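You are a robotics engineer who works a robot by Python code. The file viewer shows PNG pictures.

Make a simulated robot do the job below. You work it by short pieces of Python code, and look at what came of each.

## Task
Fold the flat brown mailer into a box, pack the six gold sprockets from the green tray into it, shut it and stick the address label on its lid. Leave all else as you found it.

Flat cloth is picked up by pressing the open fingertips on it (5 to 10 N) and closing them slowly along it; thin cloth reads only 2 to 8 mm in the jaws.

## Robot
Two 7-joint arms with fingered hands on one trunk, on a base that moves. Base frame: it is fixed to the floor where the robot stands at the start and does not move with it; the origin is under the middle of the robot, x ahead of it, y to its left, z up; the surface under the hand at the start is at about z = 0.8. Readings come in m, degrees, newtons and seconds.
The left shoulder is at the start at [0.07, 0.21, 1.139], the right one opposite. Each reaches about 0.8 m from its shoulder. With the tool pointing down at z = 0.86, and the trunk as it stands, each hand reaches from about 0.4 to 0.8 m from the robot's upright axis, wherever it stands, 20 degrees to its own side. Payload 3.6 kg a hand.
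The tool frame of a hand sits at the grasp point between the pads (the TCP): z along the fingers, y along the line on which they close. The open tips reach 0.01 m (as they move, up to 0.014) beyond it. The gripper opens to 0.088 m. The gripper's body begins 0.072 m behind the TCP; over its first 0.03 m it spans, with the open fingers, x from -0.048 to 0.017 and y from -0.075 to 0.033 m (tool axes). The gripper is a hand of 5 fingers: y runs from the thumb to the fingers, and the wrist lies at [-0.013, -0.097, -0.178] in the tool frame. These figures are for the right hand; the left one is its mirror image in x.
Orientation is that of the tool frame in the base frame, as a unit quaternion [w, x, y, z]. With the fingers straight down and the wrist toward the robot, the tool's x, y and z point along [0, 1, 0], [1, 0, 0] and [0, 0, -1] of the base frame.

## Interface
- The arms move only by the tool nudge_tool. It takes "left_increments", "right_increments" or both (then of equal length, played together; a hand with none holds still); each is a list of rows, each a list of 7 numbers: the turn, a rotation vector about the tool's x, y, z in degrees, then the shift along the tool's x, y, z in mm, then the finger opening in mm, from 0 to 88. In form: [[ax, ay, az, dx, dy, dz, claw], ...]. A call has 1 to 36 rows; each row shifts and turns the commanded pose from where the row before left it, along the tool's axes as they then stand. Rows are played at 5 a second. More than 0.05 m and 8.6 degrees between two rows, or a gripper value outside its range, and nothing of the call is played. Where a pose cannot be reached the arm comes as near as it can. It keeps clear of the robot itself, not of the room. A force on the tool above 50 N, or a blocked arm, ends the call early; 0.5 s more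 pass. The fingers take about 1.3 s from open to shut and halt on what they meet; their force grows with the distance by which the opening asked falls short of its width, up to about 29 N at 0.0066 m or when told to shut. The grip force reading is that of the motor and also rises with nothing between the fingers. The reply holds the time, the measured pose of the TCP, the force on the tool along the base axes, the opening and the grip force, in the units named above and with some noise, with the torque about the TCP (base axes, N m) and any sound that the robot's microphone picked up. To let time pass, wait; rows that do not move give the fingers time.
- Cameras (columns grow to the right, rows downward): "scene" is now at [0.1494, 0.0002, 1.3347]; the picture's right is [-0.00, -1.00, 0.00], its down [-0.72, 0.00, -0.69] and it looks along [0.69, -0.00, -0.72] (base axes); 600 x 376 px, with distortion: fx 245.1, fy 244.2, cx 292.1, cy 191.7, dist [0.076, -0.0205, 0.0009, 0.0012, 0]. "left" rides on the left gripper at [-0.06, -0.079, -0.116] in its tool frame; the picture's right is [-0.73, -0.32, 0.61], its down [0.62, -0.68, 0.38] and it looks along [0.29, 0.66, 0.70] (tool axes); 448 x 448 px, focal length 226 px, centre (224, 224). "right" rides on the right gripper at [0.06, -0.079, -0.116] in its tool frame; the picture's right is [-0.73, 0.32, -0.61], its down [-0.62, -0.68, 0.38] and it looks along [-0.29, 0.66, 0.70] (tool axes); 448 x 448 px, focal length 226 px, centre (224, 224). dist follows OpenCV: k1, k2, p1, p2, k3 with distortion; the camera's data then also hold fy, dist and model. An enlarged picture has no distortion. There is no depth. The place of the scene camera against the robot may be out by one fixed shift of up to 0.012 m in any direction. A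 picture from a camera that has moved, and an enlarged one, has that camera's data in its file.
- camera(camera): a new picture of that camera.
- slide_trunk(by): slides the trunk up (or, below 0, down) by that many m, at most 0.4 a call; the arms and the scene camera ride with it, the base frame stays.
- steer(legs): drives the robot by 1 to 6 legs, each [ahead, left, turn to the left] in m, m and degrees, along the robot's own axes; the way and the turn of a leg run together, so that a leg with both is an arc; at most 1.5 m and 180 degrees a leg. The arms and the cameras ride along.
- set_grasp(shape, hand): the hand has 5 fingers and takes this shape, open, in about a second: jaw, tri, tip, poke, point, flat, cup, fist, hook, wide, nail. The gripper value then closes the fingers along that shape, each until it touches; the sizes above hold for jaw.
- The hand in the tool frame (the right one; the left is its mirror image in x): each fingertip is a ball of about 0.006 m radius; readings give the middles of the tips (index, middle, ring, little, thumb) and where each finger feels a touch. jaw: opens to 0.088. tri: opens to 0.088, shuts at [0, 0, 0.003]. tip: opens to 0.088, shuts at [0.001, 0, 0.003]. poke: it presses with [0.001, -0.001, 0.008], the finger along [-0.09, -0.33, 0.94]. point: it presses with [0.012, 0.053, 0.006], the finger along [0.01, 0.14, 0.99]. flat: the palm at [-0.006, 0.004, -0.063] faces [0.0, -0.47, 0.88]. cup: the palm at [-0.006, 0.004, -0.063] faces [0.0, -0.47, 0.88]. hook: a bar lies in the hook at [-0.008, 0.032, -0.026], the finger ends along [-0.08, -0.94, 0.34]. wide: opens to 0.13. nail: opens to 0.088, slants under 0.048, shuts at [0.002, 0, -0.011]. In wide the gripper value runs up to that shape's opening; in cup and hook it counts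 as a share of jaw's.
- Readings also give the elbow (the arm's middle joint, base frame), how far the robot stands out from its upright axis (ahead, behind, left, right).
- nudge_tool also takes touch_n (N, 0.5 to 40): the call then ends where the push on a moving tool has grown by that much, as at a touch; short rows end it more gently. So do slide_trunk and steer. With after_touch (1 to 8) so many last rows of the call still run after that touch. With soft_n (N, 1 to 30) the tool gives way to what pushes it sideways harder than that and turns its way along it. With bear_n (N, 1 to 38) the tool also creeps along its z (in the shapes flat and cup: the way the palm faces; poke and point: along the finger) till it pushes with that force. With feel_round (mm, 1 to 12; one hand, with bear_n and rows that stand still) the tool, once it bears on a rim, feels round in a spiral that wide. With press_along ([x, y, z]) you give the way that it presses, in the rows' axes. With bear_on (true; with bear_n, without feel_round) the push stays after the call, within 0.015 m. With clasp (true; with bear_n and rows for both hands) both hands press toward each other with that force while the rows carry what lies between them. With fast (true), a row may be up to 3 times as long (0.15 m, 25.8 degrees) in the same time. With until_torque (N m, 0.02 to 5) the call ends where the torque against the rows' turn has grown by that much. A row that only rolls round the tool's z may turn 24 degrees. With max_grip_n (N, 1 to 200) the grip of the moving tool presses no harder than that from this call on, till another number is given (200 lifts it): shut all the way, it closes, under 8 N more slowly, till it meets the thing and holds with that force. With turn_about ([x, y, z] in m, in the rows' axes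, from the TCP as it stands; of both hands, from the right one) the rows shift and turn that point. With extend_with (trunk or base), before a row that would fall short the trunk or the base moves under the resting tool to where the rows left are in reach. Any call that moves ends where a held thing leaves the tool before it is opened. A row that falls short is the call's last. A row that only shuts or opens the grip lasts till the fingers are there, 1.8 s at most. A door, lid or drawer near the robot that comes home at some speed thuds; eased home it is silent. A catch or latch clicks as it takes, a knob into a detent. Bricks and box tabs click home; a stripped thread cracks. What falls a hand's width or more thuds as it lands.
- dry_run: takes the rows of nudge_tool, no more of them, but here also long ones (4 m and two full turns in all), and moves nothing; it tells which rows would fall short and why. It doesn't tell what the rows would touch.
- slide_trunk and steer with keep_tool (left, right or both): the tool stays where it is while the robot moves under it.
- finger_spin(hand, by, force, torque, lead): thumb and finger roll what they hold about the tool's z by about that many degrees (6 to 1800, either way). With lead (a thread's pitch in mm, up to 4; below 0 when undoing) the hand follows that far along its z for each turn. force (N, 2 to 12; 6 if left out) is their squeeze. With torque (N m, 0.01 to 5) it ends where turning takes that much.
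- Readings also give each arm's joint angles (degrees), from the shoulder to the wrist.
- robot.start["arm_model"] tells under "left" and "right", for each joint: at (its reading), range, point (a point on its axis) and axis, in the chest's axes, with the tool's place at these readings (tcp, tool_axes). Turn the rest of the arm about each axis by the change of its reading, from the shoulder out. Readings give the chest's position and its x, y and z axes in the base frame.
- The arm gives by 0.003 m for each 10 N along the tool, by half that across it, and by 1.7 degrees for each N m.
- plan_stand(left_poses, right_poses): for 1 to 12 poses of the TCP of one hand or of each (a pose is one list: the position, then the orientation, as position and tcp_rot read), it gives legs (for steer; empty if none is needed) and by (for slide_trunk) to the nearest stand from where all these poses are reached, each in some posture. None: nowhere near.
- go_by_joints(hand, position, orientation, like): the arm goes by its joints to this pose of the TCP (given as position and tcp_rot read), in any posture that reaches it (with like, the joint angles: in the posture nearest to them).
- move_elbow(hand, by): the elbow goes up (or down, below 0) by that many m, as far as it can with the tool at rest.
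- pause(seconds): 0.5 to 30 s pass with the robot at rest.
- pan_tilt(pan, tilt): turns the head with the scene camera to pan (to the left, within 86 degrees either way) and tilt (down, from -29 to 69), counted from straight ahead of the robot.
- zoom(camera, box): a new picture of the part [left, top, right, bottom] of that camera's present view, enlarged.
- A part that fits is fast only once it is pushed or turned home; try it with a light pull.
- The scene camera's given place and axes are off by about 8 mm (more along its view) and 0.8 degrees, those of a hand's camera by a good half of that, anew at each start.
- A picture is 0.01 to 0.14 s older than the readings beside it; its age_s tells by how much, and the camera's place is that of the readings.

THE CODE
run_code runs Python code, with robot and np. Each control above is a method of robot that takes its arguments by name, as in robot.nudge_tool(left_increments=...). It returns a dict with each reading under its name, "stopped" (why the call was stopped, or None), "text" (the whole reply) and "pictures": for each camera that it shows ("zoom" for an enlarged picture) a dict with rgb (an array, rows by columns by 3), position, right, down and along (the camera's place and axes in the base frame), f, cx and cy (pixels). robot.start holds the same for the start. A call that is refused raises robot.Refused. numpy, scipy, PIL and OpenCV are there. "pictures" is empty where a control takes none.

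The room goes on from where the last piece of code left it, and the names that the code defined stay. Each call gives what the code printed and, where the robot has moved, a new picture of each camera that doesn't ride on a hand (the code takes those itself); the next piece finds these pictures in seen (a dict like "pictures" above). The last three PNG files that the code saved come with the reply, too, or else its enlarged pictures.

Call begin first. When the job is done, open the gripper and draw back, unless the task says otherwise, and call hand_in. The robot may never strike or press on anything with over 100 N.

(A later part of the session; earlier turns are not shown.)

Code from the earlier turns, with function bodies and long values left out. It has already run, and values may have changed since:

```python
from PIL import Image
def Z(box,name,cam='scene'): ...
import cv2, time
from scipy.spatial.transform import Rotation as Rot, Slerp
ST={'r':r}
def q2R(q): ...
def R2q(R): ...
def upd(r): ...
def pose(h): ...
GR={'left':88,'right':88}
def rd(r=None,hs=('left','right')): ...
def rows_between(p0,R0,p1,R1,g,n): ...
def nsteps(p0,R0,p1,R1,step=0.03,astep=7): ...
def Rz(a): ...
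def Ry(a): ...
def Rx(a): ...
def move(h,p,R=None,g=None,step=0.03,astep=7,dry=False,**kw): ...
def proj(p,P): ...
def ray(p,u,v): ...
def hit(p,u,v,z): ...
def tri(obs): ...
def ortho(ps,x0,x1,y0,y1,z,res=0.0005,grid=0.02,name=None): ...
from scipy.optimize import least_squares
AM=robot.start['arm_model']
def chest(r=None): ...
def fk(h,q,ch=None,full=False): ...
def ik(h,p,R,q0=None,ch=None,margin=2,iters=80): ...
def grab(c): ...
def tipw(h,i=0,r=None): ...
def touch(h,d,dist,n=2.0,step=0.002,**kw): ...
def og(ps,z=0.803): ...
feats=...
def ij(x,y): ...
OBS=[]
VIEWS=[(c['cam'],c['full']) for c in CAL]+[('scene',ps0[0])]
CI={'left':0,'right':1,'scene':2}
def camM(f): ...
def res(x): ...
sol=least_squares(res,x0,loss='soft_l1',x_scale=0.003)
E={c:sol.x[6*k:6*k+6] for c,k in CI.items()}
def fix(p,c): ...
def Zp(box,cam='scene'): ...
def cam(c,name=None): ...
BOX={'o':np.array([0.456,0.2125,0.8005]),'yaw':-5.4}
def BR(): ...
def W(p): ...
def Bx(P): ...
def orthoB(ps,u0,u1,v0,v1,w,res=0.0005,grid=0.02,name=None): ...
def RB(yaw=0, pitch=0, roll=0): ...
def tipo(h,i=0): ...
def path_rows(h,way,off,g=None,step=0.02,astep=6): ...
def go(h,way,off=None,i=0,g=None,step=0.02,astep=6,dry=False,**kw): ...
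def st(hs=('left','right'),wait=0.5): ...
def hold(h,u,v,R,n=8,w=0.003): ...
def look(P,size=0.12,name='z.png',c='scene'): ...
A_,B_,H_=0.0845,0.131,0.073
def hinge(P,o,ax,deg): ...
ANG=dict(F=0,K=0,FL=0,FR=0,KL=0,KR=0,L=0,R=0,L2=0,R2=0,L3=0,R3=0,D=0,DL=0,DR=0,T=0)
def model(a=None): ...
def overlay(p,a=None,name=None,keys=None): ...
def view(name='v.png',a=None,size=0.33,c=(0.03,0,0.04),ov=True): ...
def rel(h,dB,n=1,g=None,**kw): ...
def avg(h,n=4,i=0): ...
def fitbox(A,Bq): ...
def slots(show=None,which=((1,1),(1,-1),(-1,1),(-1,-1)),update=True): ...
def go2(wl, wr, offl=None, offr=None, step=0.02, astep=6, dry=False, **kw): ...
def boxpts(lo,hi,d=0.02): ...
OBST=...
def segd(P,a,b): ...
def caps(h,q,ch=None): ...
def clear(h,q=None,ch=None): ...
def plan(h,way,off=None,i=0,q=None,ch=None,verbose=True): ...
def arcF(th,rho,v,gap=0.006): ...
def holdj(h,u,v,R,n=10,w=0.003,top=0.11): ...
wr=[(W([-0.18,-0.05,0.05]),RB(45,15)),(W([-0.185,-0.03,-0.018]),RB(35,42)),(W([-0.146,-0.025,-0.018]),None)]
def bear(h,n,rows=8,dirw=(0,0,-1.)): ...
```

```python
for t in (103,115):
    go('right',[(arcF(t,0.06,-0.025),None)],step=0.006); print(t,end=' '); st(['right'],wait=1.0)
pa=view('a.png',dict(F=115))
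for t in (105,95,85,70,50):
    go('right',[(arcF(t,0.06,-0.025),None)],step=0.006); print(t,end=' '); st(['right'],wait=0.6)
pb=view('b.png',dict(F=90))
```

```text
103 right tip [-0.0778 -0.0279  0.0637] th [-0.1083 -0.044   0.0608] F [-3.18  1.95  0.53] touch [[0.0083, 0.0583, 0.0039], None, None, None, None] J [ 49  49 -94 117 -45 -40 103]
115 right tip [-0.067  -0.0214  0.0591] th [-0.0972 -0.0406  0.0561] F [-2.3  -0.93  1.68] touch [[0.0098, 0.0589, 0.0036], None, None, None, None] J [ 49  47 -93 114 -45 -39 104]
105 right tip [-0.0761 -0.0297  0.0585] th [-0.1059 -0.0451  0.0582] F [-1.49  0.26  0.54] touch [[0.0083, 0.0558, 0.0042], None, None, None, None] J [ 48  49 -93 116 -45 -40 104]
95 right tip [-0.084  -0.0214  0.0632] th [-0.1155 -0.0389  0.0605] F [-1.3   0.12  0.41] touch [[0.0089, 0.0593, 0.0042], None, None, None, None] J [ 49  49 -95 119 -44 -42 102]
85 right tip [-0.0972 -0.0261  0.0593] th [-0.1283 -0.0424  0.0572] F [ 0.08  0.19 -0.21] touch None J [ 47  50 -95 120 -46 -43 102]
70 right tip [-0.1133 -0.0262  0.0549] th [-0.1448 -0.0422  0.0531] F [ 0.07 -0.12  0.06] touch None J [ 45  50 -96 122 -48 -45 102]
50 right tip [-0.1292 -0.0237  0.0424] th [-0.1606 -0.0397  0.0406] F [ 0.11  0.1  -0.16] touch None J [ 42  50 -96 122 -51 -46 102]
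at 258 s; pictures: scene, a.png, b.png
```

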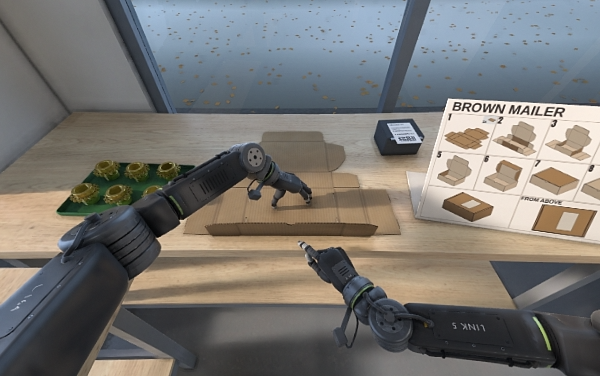

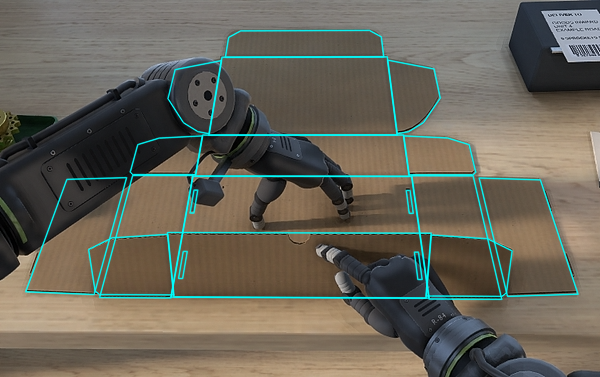

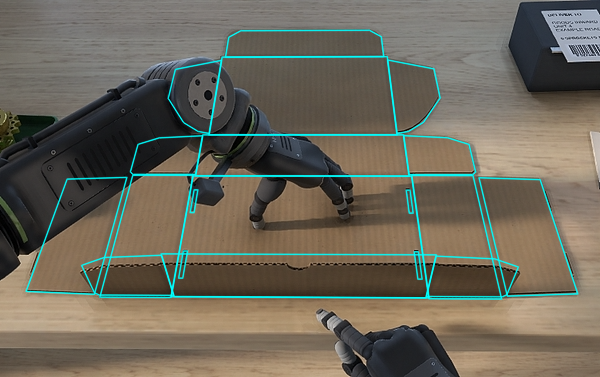

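```python
CMD={}
_nudge=robot.nudge_tool
def sync(h=None):
    for k in ([h] if h else ['left','right']): CMD[k]=pose(k)
def cmd(h):
    if h not in CMD: sync(h)
    p,R=CMD[h]; pm,Rm=pose(h)
    if np.linalg.norm(p-pm)>0.012 or np.linalg.norm(Rot.from_matrix(R.T@Rm).as_rotvec())>0.07:
        print('(resync',h,np.round((p-pm)*1000,1),')'); sync(h)
    return CMD[h]
def play(rows,**kw):
    # rows: dict hand->list
    n=len(next(iter(rows.values())))
    for k in range(0,n,36):
        start={h:cmd(h) for h in rows}
        r=upd(robot.nudge_tool(**{h+'_increments':rows[h][k:k+36] for h in rows},**kw))
        for h in rows:
            p,R=start[h]
            for row in rows[h][k:k+36]:
                p=p+R@np.array(row[3:6])/1000; R=R@Rot.from_rotvec(np.radians(row[:3])).as_matrix()
            CMD[h]=(p,R); GR[h]=rows[h][k:k+36][-1][6]
            if r['stopped'] or any(x in kw for x in('bear_n','soft_n','extend_with')) or 'short' in r['text']: sync(h)
        notes(r)
        if r['stopped']: break
    return r
def notes(r):
    known=('time','left_','right_','left joints allow','right joints allow','trunk travel','robot x','stands out','chest ','head pan')
    for l in r['text'].split('\n'):
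        if not l.startswith(known): print('  >>',l[:230])
NOM={'point':[0.0116,0.051,0.001],'poke':[0.002,-0.0005,0.002]}
def nom(h,i=0):
    sh=ST['r'][h+'_shape']
    if i==0 and sh in NOM: o=np.array(NOM[sh]); return o*[1 if h=='right' else -1,1,1]
    return tipo(h,i)
def seg_rows(cur,w,off,g,n):
    t0,R0=cur; t1,R1=w; rv=Rot.from_matrix(R0.T@R1).as_rotvec(); pa,Ra=t0-R0@off,R0; rows=[]
    for k in range(1,n+1):
        Rb=R0@Rot.from_rotvec(rv*k/n).as_matrix(); pb=t0+(t1-t0)*k/n-Rb@off
        rows+=rows_between(pa,Ra,pb,Rb,g,1); pa,Ra=pb,Rb
    return rows
def multi(ways,offs,step=0.02,astep=6,dry=False,**kw):
    rows={h:[] for h in ways}; cur={}; g={h:GR[h] for h in ways}
    for h in ways: p0,R0=cmd(h); cur[h]=(p0+R0@offs[h],R0)
    for k in range(len(next(iter(ways.values())))):
        seg={}
        for h in ways:
            w=ways[h][k]; seg[h]=(np.array(w[0],float) if w[0] is not None else cur[h][0], w[1] if w[1] is not None else cur[h][1])
            if len(w)>2: g[h]=w[2]
        n=max(nsteps(*cur[h],*seg[h],step,astep) for h in ways)
        for h in ways: rows[h]+=seg_rows(cur[h],seg[h],offs[h],g[h],n); cur[h]=seg[h]
    if dry:
        print('\n'.join(l for l in robot.dry_run(**{h+'_increments':rows[h][:36] for h in rows})['text'].split('\n') if 'fingertips at' not in l), len(rows[h])); return
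    return play(rows,**kw)
def go(h,way,off=None,i=0,**kw): return multi({h:way},{h:nom(h,i) if off is None else np.array(off,float)},**kw)
def go2(wl,wr,offl=None,offr=None,**kw): return multi({'left':wl,'right':wr},{'left':nom('left') if offl is None else np.array(offl,float),'right':nom('right') if offr is None else np.array(offr,float)},**kw)
def rel(h,dB,n=None,g=None,**kw):
    p0,R0=cmd(h); d=BR()@np.array(dB,float); n=n or max(1,int(np.ceil(np.linalg.norm(d)/0.015)))
    return play({h:rows_between(p0,R0,p0+d,R0,GR[h] if g is None else g,n)},**kw)
def touch(h,d,dist,n=2.0,step=0.002,**kw):
    d=np.array(d,float); return rel(h,d/np.linalg.norm(d)*dist,min(36,int(np.ceil(dist/step))),touch_n=n,**kw)
def bear(h,n,rows=8,dirw=(0,0,-1.),on=True):
    down=pose(h)[1].T@np.array(dirw,float)
    return play({h:[[0,0,0,0,0,0,GR[h]]]*rows},bear_n=n,press_along=[float(a) for a in down],**({'bear_on':True} if on else {}))
def holdj(h,u,v,R,n=10,w=0.003,top=0.11):
    go(h,([(W([u,v,top]),R)] if top else [])+[(W([u,v,w+0.012]),R)],off=[0,0,0]); return bear(h,n)
def shape(h,s):
    upd(robot.set_grasp(shape=s,hand=h)); GR[h]=0 if s in('point','poke','fist','flat') else (130 if s=='wide' else 88)
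sync()
go('right',[(arcF(t,0.06,-0.025),RB(35,42)) for t in (70,85,100,115,128)],step=0.006); st(['right'],2.0)
go('right',[(arcF(t,0.06,-0.025),None) for t in (115,100,85,70)],step=0.008); st(['right'],1.0)
pb=view('b.png',dict(F=90))
```

```text
right tip [-0.0529 -0.0251  0.0555] th [-0.0827 -0.0417  0.054 ] F [-2.76  0.56  1.89] touch [[0.0094, 0.0576, 0.0049], None, None, None, None] J [ 50  47 -93 112 -45 -37 106]
right tip [-0.112  -0.0263  0.0553] th [-0.1418 -0.0428  0.054 ] F [ 0.11  0.   -0.31] touch None J [ 45  50 -95 122 -47 -44 102]
at 270 s; pictures: scene, b.png
```

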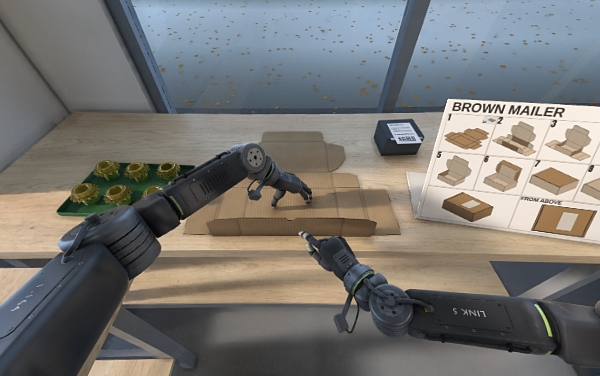

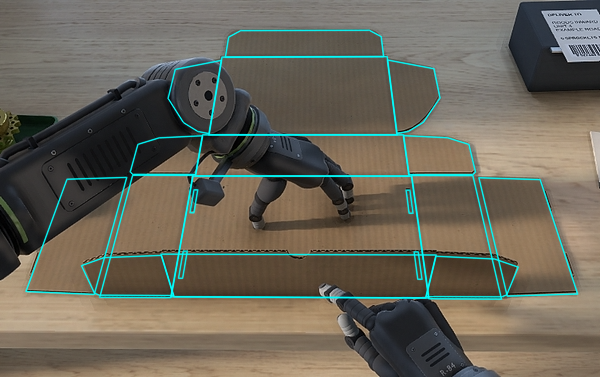

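```python
ANG['F']=94
def chest_at(x,y,hd,dz=0): return np.array([x,y,1.14+dz]),Rz(hd)
def frame(z,y):
    z=np.array(z,float); z/=np.linalg.norm(z); y=np.array(y,float); y-=z*(y@z); y/=np.linalg.norm(y); return np.stack([np.cross(y,z),y,z],1)
def RL_lid(th,psi): return BR()@Ry(-th)@frame([np.cos(np.radians(psi)),-np.sin(np.radians(psi)),0],[0,0,-1])
def lidpt(th,r,v,n=0): t=np.radians(th); return W([A_+r*np.cos(t)-n*np.sin(t),v,0.0015+r*np.sin(t)+n*np.cos(t)])
def margin(h,q):
    m=np.array(AM[h]['range']); return float(np.minimum(q-m[:,0],m[:,1]-q).min())
def chain(h,poses,ch,q):
    worst=0; mc=(1,); qs=[]
    p0,R0=fk(h,q,ch)
    for p,R in poses:
        n=nsteps(p0,R0,p,R,0.06,20); rv=Rot.from_matrix(R0.T@R).as_rotvec()
        for k in range(1,n+1): q,e=ik(h,p0+(p-p0)*k/n,R0@Rot.from_rotvec(rv*k/n).as_matrix(),q,ch,margin=5,iters=30)
        worst=max(worst,e); mc=min(mc,clear(h,q,ch)[0]); qs.append(q); p0,R0=p,R
    return worst,mc,qs
OBST['tray']=boxpts([0.41,0.56,0.85],[0.58,0.82,0.855])
Lp=[(W([0.05,0.28,0.2]),RL_lid(90,80)),(W([0.15,0.28,0.14]),RL_lid(40,75)),(W([0.23,0.22,0.065]),RL_lid(0,70)),(W([0.24,0.15,0.065]),RL_lid(0,70))]+[(lidpt(t,0.165,0.155),RL_lid(min(t,85),min(90,70+t/3))) for t in (25,50,75,100,135)]
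Rp=[(W([-0.08,-0.02,0.13]),RB(0,5)),(W([-0.08,-0.02,0.05]),RB(0,5)),(W([-0.06,-0.02,0.22]),RB(0,5)),(W([0,0,0.13]),RB(70)),(W([0,0,0.01]),RB(70)),(W([0,-0.24,0.13]),RB(5)),(W([0,-0.24,0.01]),RB(5))]
qL=np.array(ST['r']['left_joint angles']); qR=np.array([97,54,-99,114,60,-50,40.])
for hd in (0,-15,-30):
  for x in (-0.12,-0.06,0):
    for dz in (0,0.08):
        ch=chest_at(x,0.21,hd,dz); a=chain('left',Lp,ch,qL); b=chain('right',Rp,ch,qR)
        print(hd,x,dz,'L %.3f'%a[0],a[1],'R %.3f'%b[0],b[1])
Image.new('RGB',(8,8)).save('n.png')
```

```text
0 -0.12 0 L 0.155 (-0.036, 'fore', 'tray') R 0.000 (0.058, 'palm', 'table')
0 -0.12 0.08 L 0.085 (0.033, 'palm', 'tray') R 0.000 (0.058, 'palm', 'table')
0 -0.06 0 L 0.013 (0.023, 'palm', 'table') R 0.000 (0.058, 'palm', 'table')
0 -0.06 0.08 L 0.159 (-0.045, 'fore', 'table') R 0.000 (0.058, 'palm', 'table')
0 0 0 L 0.000 (0.022, 'palm', 'table') R 0.022 (0.058, 'palm', 'table')
0 0 0.08 L 0.000 (0.022, 'palm', 'table') R 0.020 (0.058, 'palm', 'table')
-15 -0.12 0 L 0.199 (-0.042, 'fore', 'table') R 0.000 (0.058, 'palm', 'table')
-15 -0.12 0.08 L 0.050 (0.029, 'palm', 'tray') R 0.000 (0.058, 'palm', 'table')
-15 -0.06 0 L 0.000 (0.022, 'palm', 'table') R 0.000 (0.058, 'palm', 'table')
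-15 -0.06 0.08 L 0.006 (0.022, 'palm', 'table') R 0.000 (0.058, 'palm', 'table')
-15 0 0 L 0.000 (0.022, 'palm', 'table') R 0.000 (0.058, 'palm', 'table')
-15 0 0.08 L 0.000 (0.022, 'palm', 'table') R 0.000 (0.058, 'palm', 'table')
-30 -0.12 0 L 0.002 (0.022, 'palm', 'table') R 0.015 (0.058, 'palm', 'table')
-30 -0.12 0.08 L 0.031 (0.028, 'palm', 'table') R 0.032 (0.058, 'palm', 'table')
-30 -0.06 0 L 0.000 (0.022, 'palm', 'table') R 0.000 (0.058, 'palm', 'table')
-30 -0.06 0.08 L 0.000 (0.022, 'palm', 'table') R 0.000 (0.058, 'palm', 'table')
-30 0 0 L 0.000 (0.022, 'palm', 'table') R 0.000 (0.058, 'palm', 'table')
-30 0 0.08 L 0.000 (0.022, 'palm', 'table') R 0.000 (0.058, 'palm', 'table')
at 270 s; pictures: n.png
```

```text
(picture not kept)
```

```python
sync('left')
go('right',[(W([-0.15,-0.04,0.07]),None),(W([-0.13,-0.06,0.16]),RB(35,20))])
rel('left',[0,0,0.03],3); go('left',[(W([0.0,0.08,0.2]),RB(-60,10))],off=[0,0,0])
shape('right','jaw')
def drive_to(x,y,hd,**kw):
    cx,cy,_=ST['r']['chest position']; C=np.array(ST['r']['chest axes']); h0=np.degrees(np.arctan2(C[0,1],C[0,0]))
    d=Rz(-h0)@np.array([x-cx,y-cy,0]); legs=[]
    if np.hypot(*d[:2])>0.004: legs.append([float(d[0]),float(d[1]),0])
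    if abs(hd-h0)>0.7: legs.append([0,0,float(hd-h0)])
    if legs:
        r=upd(robot.steer(legs=legs,**kw)); notes(r); sync()
    print('chest',ST['r']['chest position'],ST['r']['robot x, y, heading'])
drive_to(-0.165,0.19,-20,keep_tool='both'); print(clear('left'),clear('right'))
drive_to(-0.05,0.19,-20,keep_tool='both'); print(clear('left'),clear('right'))
upd(robot.pan_tilt(pan=20,tilt=50)); st()
view('a.png')
```

```text
chest [-0.166, 0.1914, 1.1451] [-0.1698, 0.1929, -19.4]
[(0.236, 'upper', 'bench'), (0.244, 'palm', 'table'), (0.249, 'fore', 'bench')] [(0.193, 'palm', 'table'), (0.216, 'wrist', 'table'), (0.257, 'cam', 'table')]
  >> cut short: leg 1
chest [-0.0957, 0.1904, 1.1455] [-0.0982, 0.1897, -19.5]
[(0.245, 'palm', 'table'), (0.259, 'upper', 'bench'), (0.264, 'wrist', 'table')] [(0.193, 'palm', 'table'), (0.216, 'wrist', 'table'), (0.256, 'cam', 'table')]
left tip [0.0218 0.0366 0.1985] th [-0.0229  0.1247  0.184 ] F [0.55 0.22 0.12] touch None J [ 58  85 -54 126  91 -49  -1]
right tip [-0.1235 -0.0633  0.1561] th [-0.1972 -0.1227  0.1229] F [0.27 0.06 0.04] touch None J [ 77  38 -95 142  24 -57  65]
at 287 s; pictures: scene, a.png
```

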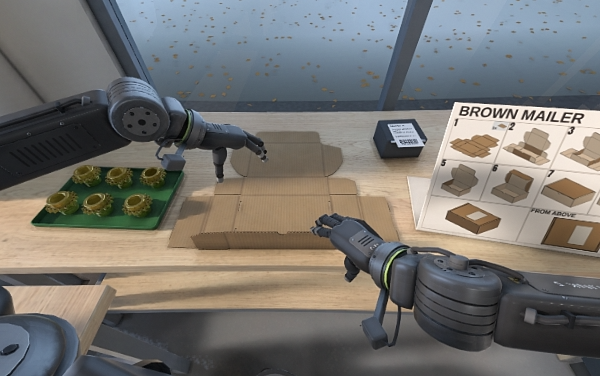

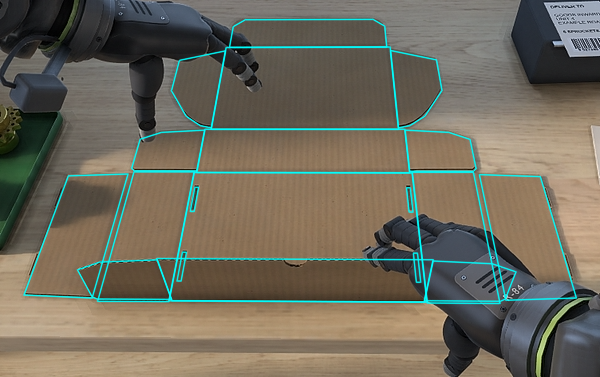

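```python
go('right',[(W([-0.04,-0.03,0.2]),RB(10,0))],off=[0,0,0])
drive_to(-0.05,0.19,-20,keep_tool='both')
def slot_obs(c,which,size=0.09):
    out=[]
    for su,sv in which:
        cpt=np.array([su*0.0445,sv*0.1245,0.002]); f=cam(c); uv=proj(f,W(cpt)); H,Wd=f['rgb'].shape[:2]
        if not(20<uv[0]<Wd-20 and 20<uv[1]<H-20): continue
        p=look(W(cpt),size,None,c)
        o=orthoB(p,cpt[0]-0.034,cpt[0]+0.034,cpt[1]-0.018,cpt[1]+0.018,0.002,0.00025,grid=0)
        g=o[...,0].astype(np.float32); g[g==0]=np.median(g); g=np.log(cv2.GaussianBlur(g,(0,0),1)+10)
        T=np.ones((140+24,18+24),np.float32); T[12:-12,12:-12]=0
        cc=cv2.matchTemplate(g,T,cv2.TM_CCOEFF_NORMED); k=np.unravel_index(cc.argmax(),cc.shape)
        m=np.array([cpt[0]+0.034-(k[0]+T.shape[0]/2)*0.00025,cpt[1]+0.018-(k[1]+T.shape[1]/2)*0.00025,0.002])
        if cc.max()>0.7:
            d=W(m)-p['position']; d/=np.linalg.norm(d); out.append(dict(c=c,k=(su,sv),p={k_:v for k_,v in p.items() if k_!='rgb'},d=d@camM(p),m=m,C=chest()[1]))
            print(c,(su,sv),round(float(cc.max()),2),np.round((m-cpt)[:2]*1000,1),end='; ')
    print(); return out
ALL4=((1,1),(1,-1),(-1,1),(-1,-1)); SO=[]
SO+=slot_obs('left',ALL4,0.06); SO+=slot_obs('right',ALL4,0.06)
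go2([(W([0.0,0.30,0.22]),RB(-60,10))],[(W([-0.04,-0.24,0.25]),RB(20,0))],offl=[0,0,0],offr=[0,0,0]); upd(robot.pause(seconds=0.5)); print(clear('right'))
SO+=slot_obs('left',ALL4,0.06); SO+=slot_obs('right',ALL4,0.06)
for pan,tilt in ((0,50),(40,50),(20,66),(20,35),(20,52)):
    upd(robot.pan_tilt(pan=pan,tilt=tilt)); upd(robot.pause(seconds=0.5)); SO+=slot_obs('scene',ALL4)
view('a.png')
```

```text
chest [-0.052, 0.1902, 1.14] [-0.0558, 0.1885, -19.8]
left (1, 1) 0.89 [2.  0.2]; left (1, -1) 0.87 [2.8 0. ]; left (-1, 1) 0.92 [ 1.  -0.3]; left (-1, -1) 0.84 [ 2.3 -1.3]; 
right (1, 1) 0.92 [6.5 1.2]; right (1, -1) 0.9 [ 7.  -1.8]; right (-1, 1) 0.92 [5. 1.]; 
[(0.16, 'palm', 'card'), (0.201, 'wrist', 'card'), (0.252, 'fore', 'card')]
left (1, 1) 0.9 [4.3 1.5]; left (1, -1) 0.79 [4.8 2.8]; left (-1, 1) 0.91 [3.5 0.5]; left (-1, -1) 0.75 [4.5 1. ]; 
right (1, 1) 0.91 [5.3 4.2]; right (1, -1) 0.92 [5.5 1. ]; right (-1, -1) 0.9 [4.3 0.8]; 
scene (1, 1) 0.9 [ 4.  -2.3]; scene (1, -1) 0.83 [ 4.5 -3. ]; 
scene (1, 1) 0.91 [0.5 1.7]; scene (1, -1) 0.88 [1.3 1.3]; 
scene (1, 1) 0.91 [ 2.8 -0.8]; scene (1, -1) 0.82 [ 3.3 -0.8]; 
scene (1, 1) 0.92 [1.5 0.5]; scene (1, -1) 0.87 [ 2.5 -1. ]; 
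scene (1, 1) 0.89 [ 2.8 -0. ]; scene (1, -1) 0.88 [ 3.3 -0.8];
at 323 s; pictures: scene, a.png
```

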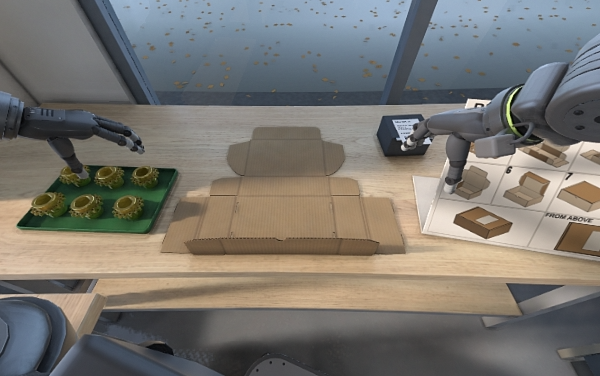

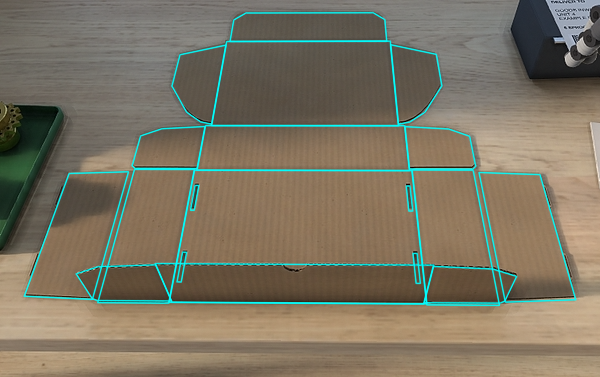

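```python
def unfix(p,c):
    e=E[c]; M=camM(p)@Rot.from_rotvec(e[3:]).as_matrix().T
    return p['position']-M@e[:3],M
O1=[(VIEWS[vi][0],VIEWS[vi][1]['position'],camM(VIEWS[vi][1]),np.eye(3),fi,d) for vi,fi,d in OBS]
O2=[(o['c'],*unfix(o['p'],o['c']),o['C'],o['k'],o['d']) for o in SO]
def res2(x):
    out=[]; S=x[18:21]; b=x[21:24]; P=x[24:].reshape(-1,3)
    def one(c,pos,M,C,X,d,sig):
        e=x[6*CI[c]:6*CI[c]+6]; o=pos+M@e[:3]+(C@S if c=='scene' else 0)
        return list(np.cross(X-o,M@Rot.from_rotvec(e[3:]).apply(d))/sig)
    for c,pos,M,C,fi,d in O1: out+=one(c,pos,M,C,P[fi],d,0.001 if c!='scene' else 0.0007)
    for c,pos,M,C,k,d in O2:
        X=np.array([b[0],b[1],0.8005])+Rz(np.degrees(b[2]))@np.array([k[0]*0.0445,k[1]*0.1245,0.002]); out+=one(c,pos,M,C,X,d,0.001 if c!='scene' else 0.0005)
    for k in range(3): out+=list(x[6*k:6*k+3]/(0.005 if k<2 else 0.008))+list(x[6*k+3:6*k+6]/np.radians(0.6 if k<2 else 0.9))
    out+=list(S/0.007)
    for fi in range(len(feats)): out.append((P[fi,2]-0.8028)/(0.0005 if fi<8 else 0.002))
    return np.array(out)
sol2=least_squares(res2,np.r_[sol.x[:18],0,0,0,0.415,0.208,0,sol.x[18:]],loss='soft_l1',x_scale=0.003)
E={c:sol2.x[6*k:6*k+6] for c,k in CI.items()}; SHIFT=sol2.x[18:21]
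for c in E: print(c,E[c][:3]*1000,np.degrees(E[c][3:]))
print(SHIFT*1000,sol2.x[21:23],np.degrees(sol2.x[23]))
rr=np.linalg.norm(res2(sol2.x)[:3*(len(O1)+len(O2))].reshape(-1,3),axis=1); print(np.round(rr[:len(O1)],1)); print(np.round(rr[len(O1):],1))
def fix(p,c,C=None):
    if p.get('fixed'): return p
    q=dict(p); M=camM(p); e=E[c]; M2=M@Rot.from_rotvec(e[3:]).as_matrix()
    q['position']=p['position']+M@e[:3]+((chest()[1] if C is None else C)@SHIFT if c=='scene' else 0); q['right'],q['down'],q['along']=M2[:,0],M2[:,1],M2[:,2]; q['fixed']=True; q['cam']=c
    return q
BOX['o']=np.array([*sol2.x[21:23],0.8005]); BOX['yaw']=float(np.degrees(sol2.x[23]))
view('a.png')
```

```text
left [-0.4692  1.1488  3.0641] [-0.0718  0.6752  0.3194]
right [0.0718 0.4228 1.2479] [0.4197 0.4876 0.4441]
scene [-1.0992 -5.9281 -5.6181] [ 0.4221 -0.3425  0.3488]
[4.5304 5.7125 4.895 ] [0.4158 0.2061] -0.25105568111894594
[0.3 0.1 0.5 0.3 0.1 0.6 0.2 0.8 0.3 0.5 0.6 0.4 0.2 0.1 0.3 0.5 0.2 1.1 0.9 0.6 1.2 1.5 0.4 6.5 0.5 1.6 1.5 1.5 0.6 0.9 1.1 0.8 0.7 1.4 2.9 0.7 0.6 0.8 0.6
 0.4 2.  0.8 0.9 0.6 0.3 0.4 0.3 0.1 0.8 0.3 0.5 0.4 0.  1.3 1.  0.  0.1 0.2 0.  0.  0.  0.4 0.1 0.2 0.5 0.  1.  0.3]
[1.2 1.3 1.6 1.7 1.7 1.9 1.4 1.8 0.5 1.3 0.3 1.1 1.2 1.1 1.2 1.4 1.2 0.4 0.7 0.9 0.7 1.  0.1 1. ]
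at 325 s; pictures: a.png
```

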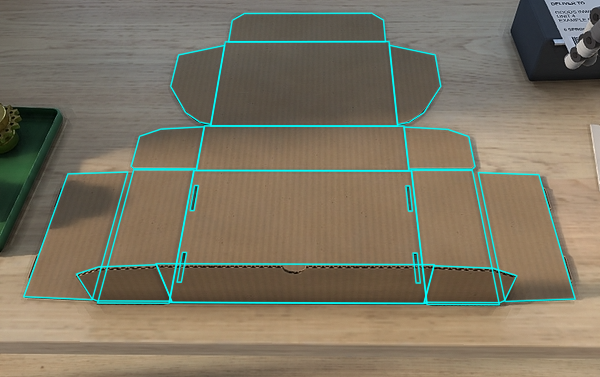

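```python
ANG['F']=92
O=[0,0,0]
wl=[(W([0.10,0.26,0.22]),RL_lid(90,70)),(W([0.16,0.26,0.18]),RL_lid(45,70)),(W([0.22,0.245,0.13]),RL_lid(0,70))]
q,_,_=plan('left',wl+[(W([0.22,0.23,0.065]),None),(W([0.24,0.15,0.065]),None)]+[(p,R) for p,R in Lp[4:]],off=O)
go('left',wl,off=O,dry=True,step=0.04,astep=8)
Image.new('RGB',(8,8)).save('n.png')
```

```text
left [0.1  0.26 0.22] err 0.025 [ 152  129 -145   94  162  -48    4] (0.06, 'fore', 'tray')
left [0.16 0.26 0.18] err 0.025 [ 132  103 -145   90  162  -36   46] (0.07, 'fore', 'tray')
left [0.22  0.245 0.13 ] err 0.018 [ 74  73 -92  56 152 -63  89] (0.051, 'palm', 'tray')
left [0.22  0.23  0.065] err 0.000 [ 66  67 -92  51 158 -59  81] (0.021, 'wrist', 'tray')
left [0.24  0.15  0.065] err 0.000 [ 69  62 -93  56 155 -50  89] (0.026, 'palm', 'table')
left [0.23  0.156 0.071] err 0.000 [ 58  65 -81  59 162 -44  55] (0.022, 'palm', 'table')
left [0.187 0.156 0.128] err 0.000 [ 38  76 -57  80 162 -35  32] (0.04, 'palm', 'table')
left [0.124 0.156 0.161] err 0.000 [-19  72   5  98 162 -28   5] (0.069, 'fore', 'tray')
left [0.052 0.156 0.164] err 0.000 [-40  59  26 112 158 -28  -5] (0.061, 'fore', 'tray')
left [-0.036  0.157  0.118] err 0.000 [-52  44  29 120 153 -32 -13] (0.061, 'fore', 'tray')
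left hand would fall short: row 20, 21, 22, 23, 24, 25, 26, 27 (row 20: joint 1, 3 at its end (1 is at the shoulder); short by 0.013 m and 7.0 degrees; another posture of the arm reaches the last pose; with extend_with the robot looks for a place from which the rows are in reach) 27
at 327 s; pictures: scene, n.png
```

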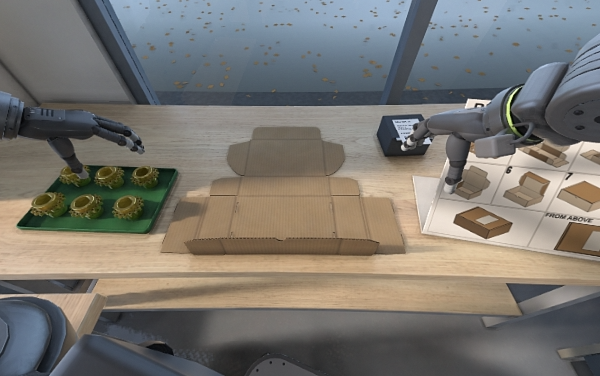

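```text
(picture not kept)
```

```python
rng=np.random.default_rng(0)
def postures(h,p,R,n=40,ch=None):
    m=np.array(AM[h]['range']); out=[]
    for k in range(n):
        q,e=ik(h,p,R,rng.uniform(m[:,0],m[:,1]),ch,margin=4,iters=60)
        if e<1e-3 and not any(np.abs(q-o).max()<15 for o in out): out.append(q)
    return sorted(out,key=lambda q:-margin(h,q))
for q in postures('left',W([0.22,0.245,0.13]),RL_lid(0,70),80):
    w,mc,qs=chain('left',[(W([0.22,0.23,0.065]),RL_lid(0,70))]+Lp[3:],None,q)
    print(np.round(q).astype(int),'elbow',np.round(fk('left',q,None,True)[2][3],2),'%.3f'%w,mc,'end',np.round(qs[-1]).astype(int))
Image.new('RGB',(8,8)).save('n.png')
```

```text
[  90   72 -117   56  -16   61  -96] elbow [0.29 0.59 1.13] 0.000 (0.021, 'wrist', 'tray') end [ -38   26   35  120  -59   48 -167]
[ 70  73 -86  56 -31  63 -89] elbow [0.28 0.6  1.1 ] 0.000 (0.021, 'wrist', 'tray') end [ -38   26   35  120  -59   48 -167]
[ 69  73 -83  56 148 -64  91] elbow [0.28 0.6  1.1 ] 0.000 (0.021, 'wrist', 'tray') end [-52  43  30 120 151 -33 -11]
[ 52  71 -56  56 -45  67 -84] elbow [0.28 0.59 1.08] 0.000 (0.021, 'wrist', 'tray') end [ -38   26   35  120  -59   48 -167]
[ 43  68 -41  56 -53  71 -81] elbow [0.27 0.59 1.06] 0.000 (0.021, 'wrist', 'tray') end [ -38   26   35  120  -59   48 -167]
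[ 40  67 -34  56 123 -72 100] elbow [0.27 0.59 1.05] 0.000 (0.021, 'wrist', 'tray') end [-44  33  32 120 132 -40   5]
[  84   72 -107   56  159  -62   86] elbow [0.29 0.59 1.12] 0.000 (0.021, 'wrist', 'tray') end [-52  43  30 120 151 -33 -11]
[ 105   68 -142   56    0   60 -104] elbow [0.3  0.58 1.15] 0.000 (0.021, 'wrist', 'tray') end [ -38   26   35  120  -59   48 -167]
[ 35  62 -19  56 -68  77 -77] elbow [0.27 0.58 1.03] 0.000 (0.021, 'wrist', 'tray') end [ -38   25   35  120  -59   48 -167]
[ 35  62 -19  56 112 -77 103] elbow [0.27 0.58 1.03] 0.000 (0.021, 'wrist', 'tray') end [-38  25  35 120 121 -48  13]
at 327 s; pictures: n.png
```

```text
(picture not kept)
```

```python
def joints_to(h,p,R,like,run=True):
    q1,e=ik(h,p,R,like,margin=4); q0=np.array(ST['r'][h+'_joint angles']); mc=min(clear(h,q0+(q1-q0)*s)[0] for s in np.linspace(0,1,15))
    print('target',np.round(q1),e,'from',q0,mc,'min z',min(fk(h,q0+(q1-q0)*s)[0][2] for s in np.linspace(0,1,15)))
    if run and mc[0]>0.03 and e<1e-3:
        r=upd(robot.go_by_joints(hand=h,position=[float(a) for a in p],orientation=R2q(R),like=[float(a) for a in q1])); notes(r); CMD[h]=(np.array(p,float),R)
        print(r[h+'_joint angles'])
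joints_to('left',W([0.21,0.255,0.16]),RL_lid(0,70),[55,71,-60,56,137,-66,96]); st()
go('left',[(W([0.22,0.235,0.07]),None),(W([0.24,0.15,0.065]),None)]+Lp[4:],off=O,dry=True,step=0.04,astep=8)
wr=[(W([-0.082,-0.02,0.15]),RB(0,3)),(W([-0.082,-0.02,0.05]),None),(W([-0.07,-0.02,0.25]),None)]
plan('right',wr,off=O); go('right',wr,off=O,dry=True)
Image.new('RGB',(8,8)).save('n.png')
```

```text
target [ 55.  76. -60.  61. 137. -68.  98.] 2.252320835801674e-05 from [ 69.6 118.9 -71.6 112.3 138.  -56.7 -59.1] (0.072, 'palm', 'tray') min z 0.9604996241480313
[56.2, 77.1, -61.6, 62.3, 138.9, -67.0, 98.1]
left tip [0.2141 0.2539 0.112 ] th [0.2086 0.2531 0.2117] F [ 0.19 -0.06  0.13] touch None J [ 56  77 -62  62 139 -67  98]
right tip [ 0.0026 -0.2163  0.2466] th [-0.0897 -0.2554  0.2476] F [-0.1  -0.53 -0.28] touch None J [110  45 -96 119  83 -61  40]
every row is in reach 23
right [-0.082 -0.02   0.15 ] err 0.000 [ 106    0 -104  119   58  -79  108] (0.173, 'palm', 'card')
right [-0.082 -0.02   0.05 ] err 0.000 [  96   -5 -116  115   43  -76  115] (0.098, 'palm', 'table')
right [-0.07 -0.02  0.25] err 0.000 [117   3 -94 115  73 -79  97] (0.127, 'palm', 'table')
every row is in reach 29
at 333 s; pictures: scene, n.png
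```

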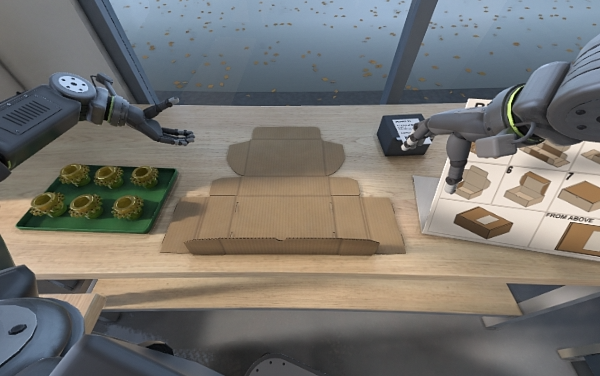

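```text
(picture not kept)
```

```python
go('right',[(W([-0.082,-0.02,0.15]),RB(0,3),40)],off=O); go('right',[(W([-0.082,-0.02,0.052]),None)],off=O,step=0.015); st(['right'])
rel('right',[0,0,0],1,g=0,max_grip_n=15); rel('right',[0,0,0],3); st(['right']); print(ST['r']['right_opening'],ST['r']['right_gripper_force'])
go('right',[(W([-0.079,-0.02,0.112]),None)],off=O,step=0.008); st(['right'],1); print(ST['r']['right_opening'],ST['r']['right_wrist_torque'])
view('a.png',ov=False); cam('left','b.png');
```

```text
right tip [-0.0555 -0.0136  0.0492] th [-0.1065 -0.0186  0.0479] F [-0.2   0.17  0.2 ] touch None J [  90   -2 -112  115   40  -80  110]
right tip [-0.0781 -0.0151  0.0485] th [-0.0882 -0.0172  0.0485] F [-0.46  0.36 -0.49] touch [[0.0048, 0.0006, 0.002], [-0.0092, -0.0009, 0.003], [-0.023, -0.0021, 0.0003], [-0.0357, -0.0027, -0.0101], [-0.0009, -0.0038, 0.0021]] J [  90   -2 -112  115   40  -80  110]
0.0001 15.1
right tip [-0.0746 -0.0149  0.1092] th [-0.0853 -0.0191  0.11  ] F [ 0.04 -0.02 -0.87] touch [[0.0055, 0.0001, 0.0016], [-0.0103, -0.002, 0.003], [-0.0224, -0.0032, -0.0012], [-0.0361, -0.0029, -0.0115], [0.0011, -0.0027, 0.0027]] J [  99   -1 -107  118   50  -80  109]
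0.0001 [0.06, 0.03, 0.05]
at 349 s; pictures: scene, a.png, b.png
```

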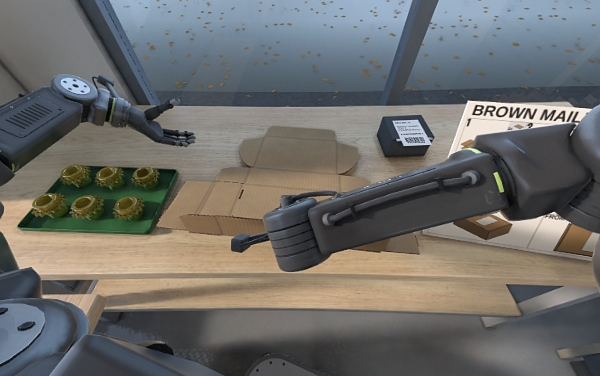

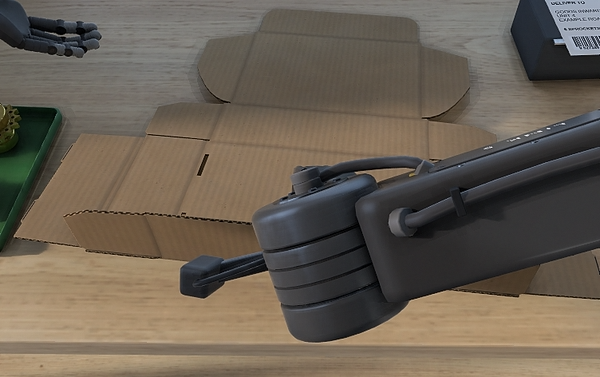

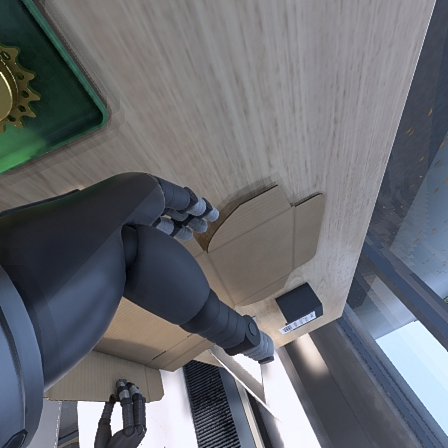

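```python
go('right',[(W([-0.075,-0.02,0.14]),RB(5,3)),(W([-0.055,-0.02,0.22]),RB(5,0))],off=O,step=0.008); st(['right'],1); print(ST['r']['right_wrist_torque'])
pa=look(W([0.22,0.14,0.05]),0.17,'a.png'); pb=look(W([0.22,0.15,0.05]),0.14,'b.png','left')
```

```text
right tip [-0.05   -0.014   0.2172] th [-0.0612 -0.0195  0.2184] F [-0.16 -0.28 -0.49] touch [[0.0055, 0.0008, 0.0019], [-0.0076, -0.0011, 0.003], [-0.0222, -0.0035, -0.0005], [-0.0354, -0.0053, -0.0107], [-0.0001, -0.0034, 0.0025]] J [ 117    3 -100  112   73  -70   92]
[-0.01, 0.02, 0.0]
at 356 s; pictures: scene, a.png, b.png
```

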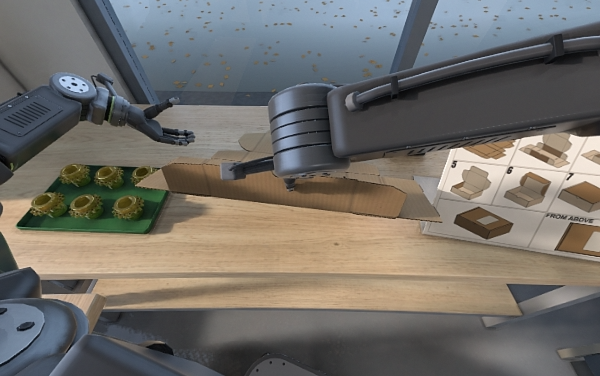

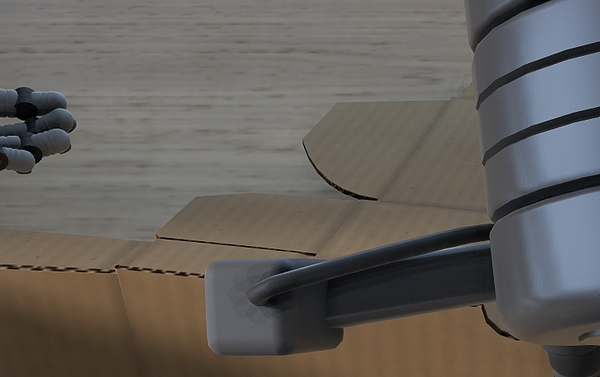

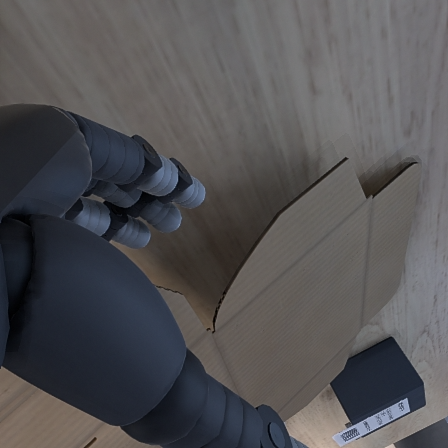

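```python
for a,b in (((336,103),(347,158)),((303,142),(281,213)),((377,200),(212,332))):
    X,e=tri([(pa,*a),(pb,*b)]); print(Bx(X),np.round(e,4))
Image.new('RGB',(8,8)).save('n.png')
```

```text
[0.3127 0.1332 0.0341] [0.0004 0.0004]
[0.2543 0.1406 0.0545] [0.0012 0.0012]
[0.1782 0.0881 0.0795] [0. 0.]
at 356 s; pictures: n.png
```

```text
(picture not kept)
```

```python
go('right',[(W([-0.06,-0.02,0.22]),RB(14,0))],off=O,step=0.004,astep=1.5); st(['right'],1)
pa=look(W([0.22,0.14,0.05]),0.17,'a.png'); pb=look(W([0.22,0.15,0.05]),0.14,'b.png','left')
```

```text
right tip [-0.0549 -0.0152  0.2166] th [-0.0659 -0.0215  0.2182] F [-0.24 -0.11 -0.51] touch [[0.0045, 0.0025, 0.0023], [-0.0099, -0.0017, 0.0026], [-0.0215, -0.0059, -0.0025], None, [-0.0017, -0.0029, 0.003]] J [115   6 -99 114  72 -66  84]
at 361 s; pictures: scene, a.png, b.png
```

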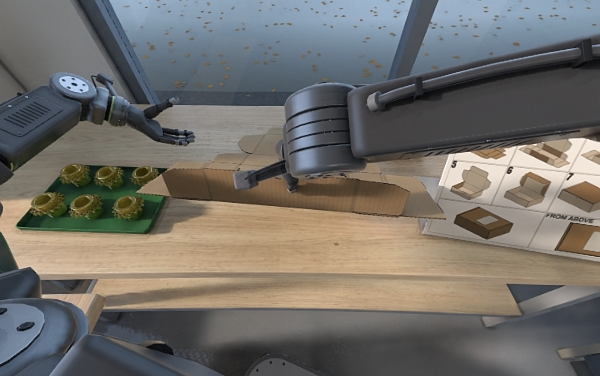

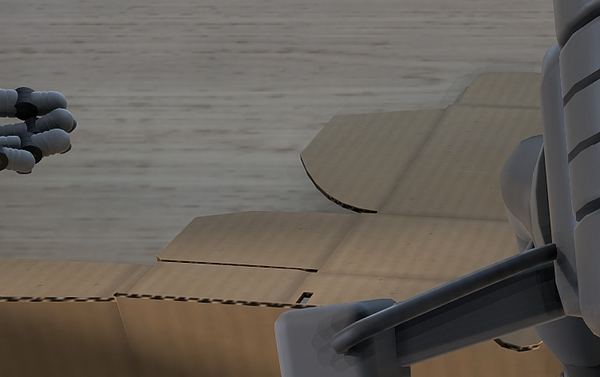

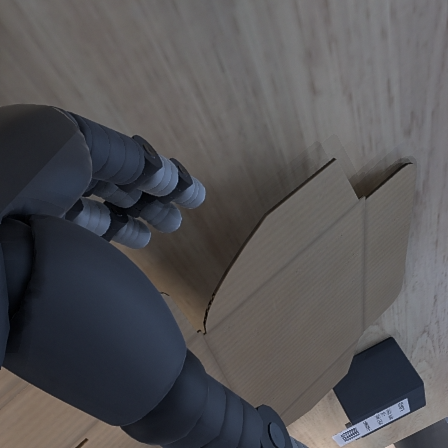

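```python
go('right',[(W([-0.06,-0.02,0.22]),RB(7,0))],off=O,step=0.004,astep=3)
for a,b in (((333,115),(335,159)),((301,155),(266,215))):
    X,e=tri([(pa,*a),(pb,*b)]); print(Bx(X),np.round(e,4))
wl=[(W([0.235,0.19,0.10]),RL_lid(0,75)),(W([0.245,0.17,0.066]),None)]
plan('left',wl+[(W([0.262,0.108,0.066]),None)],off=O)
go('left',wl,off=O,step=0.012); st(['left']); print(clear('left'))
go('left',[(W([0.262,0.108,0.066]),None)],off=O,step=0.008); st(['left']); print(clear('left'))
pa=look(W([0.22,0.14,0.05]),0.17,'a.png'); pb=look(W([0.25,0.12,0.05]),0.10,'b.png','left')
```

```text
[0.3055 0.1346 0.0311] [0.0004 0.0004]
[0.2459 0.1413 0.0515] [0.0005 0.0005]
left [0.235 0.19  0.1  ] err 0.000 [ 55  61 -58  50 132 -69  93] (0.061, 'palm', 'table')
left [0.245 0.17  0.066] err 0.000 [ 55  55 -59  42 131 -68  90] (0.027, 'palm', 'table')
left [0.262 0.108 0.066] err 0.000 [ 58  49 -61  43 128 -63  95] (0.027, 'palm', 'table')
left tip [0.2496 0.1683 0.0175] th [0.2447 0.1678 0.1172] F [-0.51 -0.35 -0.24] touch None J [ 53  56 -57  44 130 -68  91]
[(0.028, 'palm', 'table'), (0.059, 'wrist', 'tray'), (0.061, 'fore', 'tray')]
left tip [0.2655 0.106  0.0171] th [0.2607 0.1055 0.1168] F [-0.28 -0.12  0.09] touch None J [ 56  50 -58  45 126 -63  96]
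[(0.029, 'palm', 'table'), (0.076, 'wrist', 'table'), (0.086, 'fore', 'tray')]
at 372 s; pictures: scene, a.png, b.png
```

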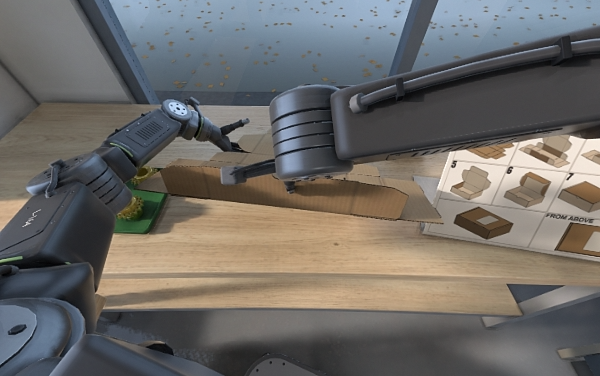

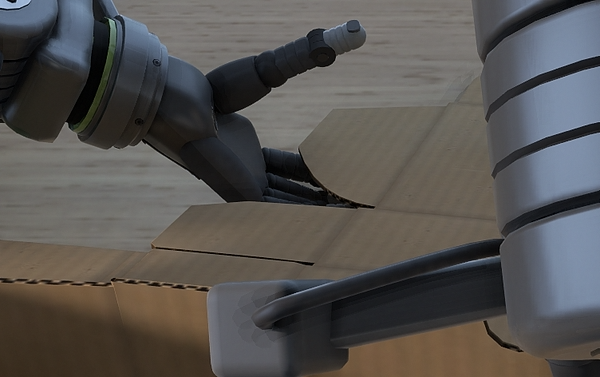

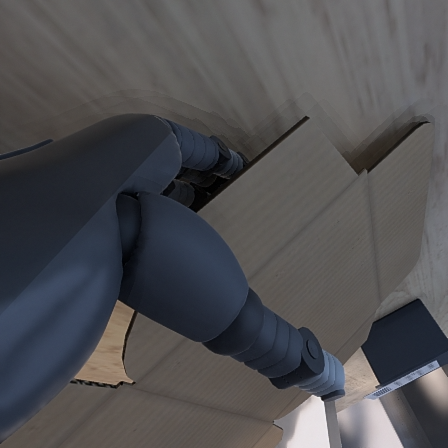

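```python
rel('left',[0,0,0],1,g=0,max_grip_n=8); rel('left',[0,0,0],3); st()
go2([(W([0.255,0.15,0.066]),RL_lid(0,80))],[(W([-0.07,-0.02,0.17]),RB(7,0))],offl=O,offr=O,step=0.008); st()
go2([(W([0.245,0.152,0.064]),None)],[(W([-0.084,-0.02,0.09]),RB(7,3))],offl=O,offr=O,step=0.008); st()
view('a.png'); cam('left','b.png');
```

```text
left tip [0.2667 0.105  0.0523] th [0.2623 0.1059 0.0665] F [-0.43 -0.06 -0.1 ] touch [[-0.0071, 0.0087, 0.0042], [0.0083, 0.0046, 0.0039], None, None, [0.0008, 0.0029, 0.0]] J [ 56  50 -58  45 126 -63  96]
right tip [-0.054  -0.016   0.2173] th [-0.0635 -0.0202  0.2187] F [ 0.41 -0.07 -0.58] touch [[0.0023, 0.0007, 0.0015], [-0.0073, -0.0009, 0.0027], [-0.022, -0.0048, -0.0012], None, [-0.0021, -0.0026, 0.0033]] J [116   3 -99 113  73 -70  91]
left tip [0.2593 0.1478 0.0547] th [0.2541 0.1486 0.0687] F [-0.83 -0.47 -0.16] touch [[-0.006, 0.0079, 0.0031], [0.0081, 0.0055, 0.0041], [0.0215, 0.0022, 0.0013], None, [0.0009, 0.0031, 0.0002]] J [ 59  47 -56  30 126 -76  85]
right tip [-0.0656 -0.0173  0.1682] th [-0.0763 -0.0197  0.1681] F [ 0.38  1.12 -0.61] touch [[0.002, -0.0001, 0.0018], [-0.0066, -0.0001, 0.0026], [-0.0226, -0.0037, -0.0012], None, [-0.0008, -0.0042, 0.0024]] J [ 112    2 -104  117   64  -69   98]
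left tip [0.25   0.1496 0.0536] th [0.2452 0.1507 0.0667] F [ 1.71 -0.29 -0.05] touch [None, [0.0094, 0.0054, 0.0044], [0.0232, 0.0056, 0.0007], None, [0.0009, 0.0024, 0.0011]] J [ 56  51 -56  38 127 -73  87]
right tip [-0.0796 -0.0142  0.0887] th [-0.0898 -0.0208  0.0887] F [-1.11 -0.23 -0.16] touch [[0.0051, 0.0, 0.0014], [-0.0087, -0.002, 0.0027], [-0.0234, -0.0033, 0.0], None, [0.0004, -0.0039, 0.0032]] J [ 103   -2 -114  119   47  -71  110]
at 386 s; pictures: scene, a.png, b.png
```

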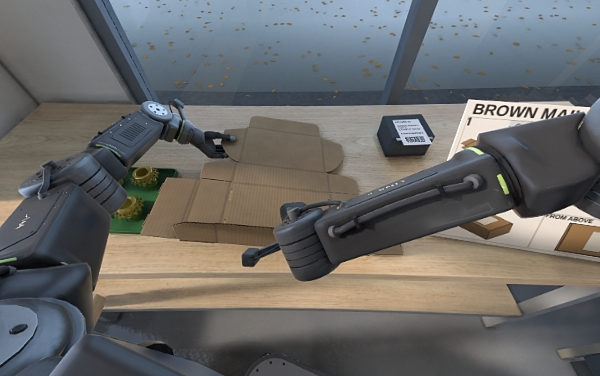

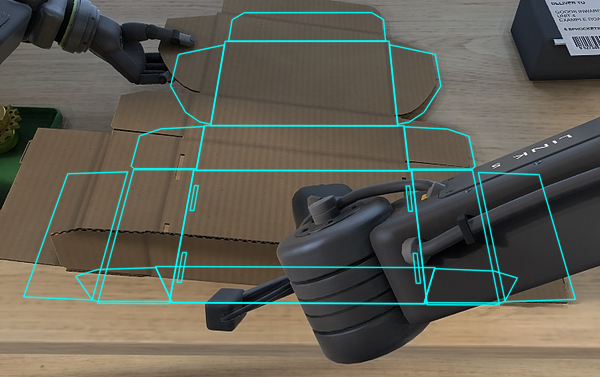

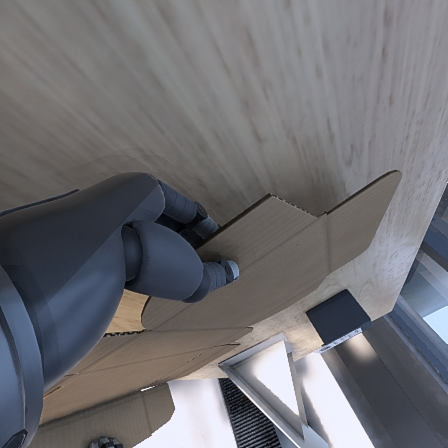

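```python
go2([(W([0.243,0.152,0.06]),None)],[(W([-0.089,-0.02,0.057]),RB(7,3))],offl=O,offr=O,step=0.006); st()
rel('right',[0,0,0],1,g=40); rel('right',[0,0,0],2); rel('right',[0,0,0.10])
go('right',[(W([-0.02,-0.02,0.17]),RB(70,5),88)],off=O); st()
view('a.png'); cam('right','b.png');
```

```text
left tip [0.2477 0.1502 0.0516] th [0.2435 0.1497 0.0645] F [-0.73 -0.9   0.21] touch [[-0.0043, 0.0042, 0.0027], [0.0099, 0.0046, 0.0043], [0.0232, 0.0065, 0.0], [0.0367, 0.0059, -0.0105], [0.0004, 0.0022, 0.0007]] J [ 55  51 -55  38 127 -72  87]
right tip [-0.084  -0.0144  0.0551] th [-0.0949 -0.0201  0.0545] F [-0.1   1.54  2.17] touch [[0.0049, -0.0013, 0.0032], [-0.0086, -0.0017, 0.0043], [-0.0237, -0.0037, -0.0001], None, [-0.0008, -0.0035, 0.002]] J [  96   -2 -115  118   41  -74  110]
left tip [0.2477 0.1495 0.0516] th [0.2427 0.1502 0.064 ] F [-0.12 -0.1   0.11] touch [[-0.0045, 0.0059, 0.0043], [0.0089, 0.0051, 0.0035], [0.0228, 0.005, -0.0001], [0.0366, 0.0035, -0.01], [-0.0005, 0.0019, 0.0015]] J [ 57  52 -60  38 131 -72  86]
right tip [-0.0067  0.0295  0.1728] th [-0.0359 -0.0658  0.1651] F [0.32 0.05 0.1 ] touch None J [ 103   11 -105   97  109  -35  -11]
at 395 s; pictures: scene, a.png, b.png
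```

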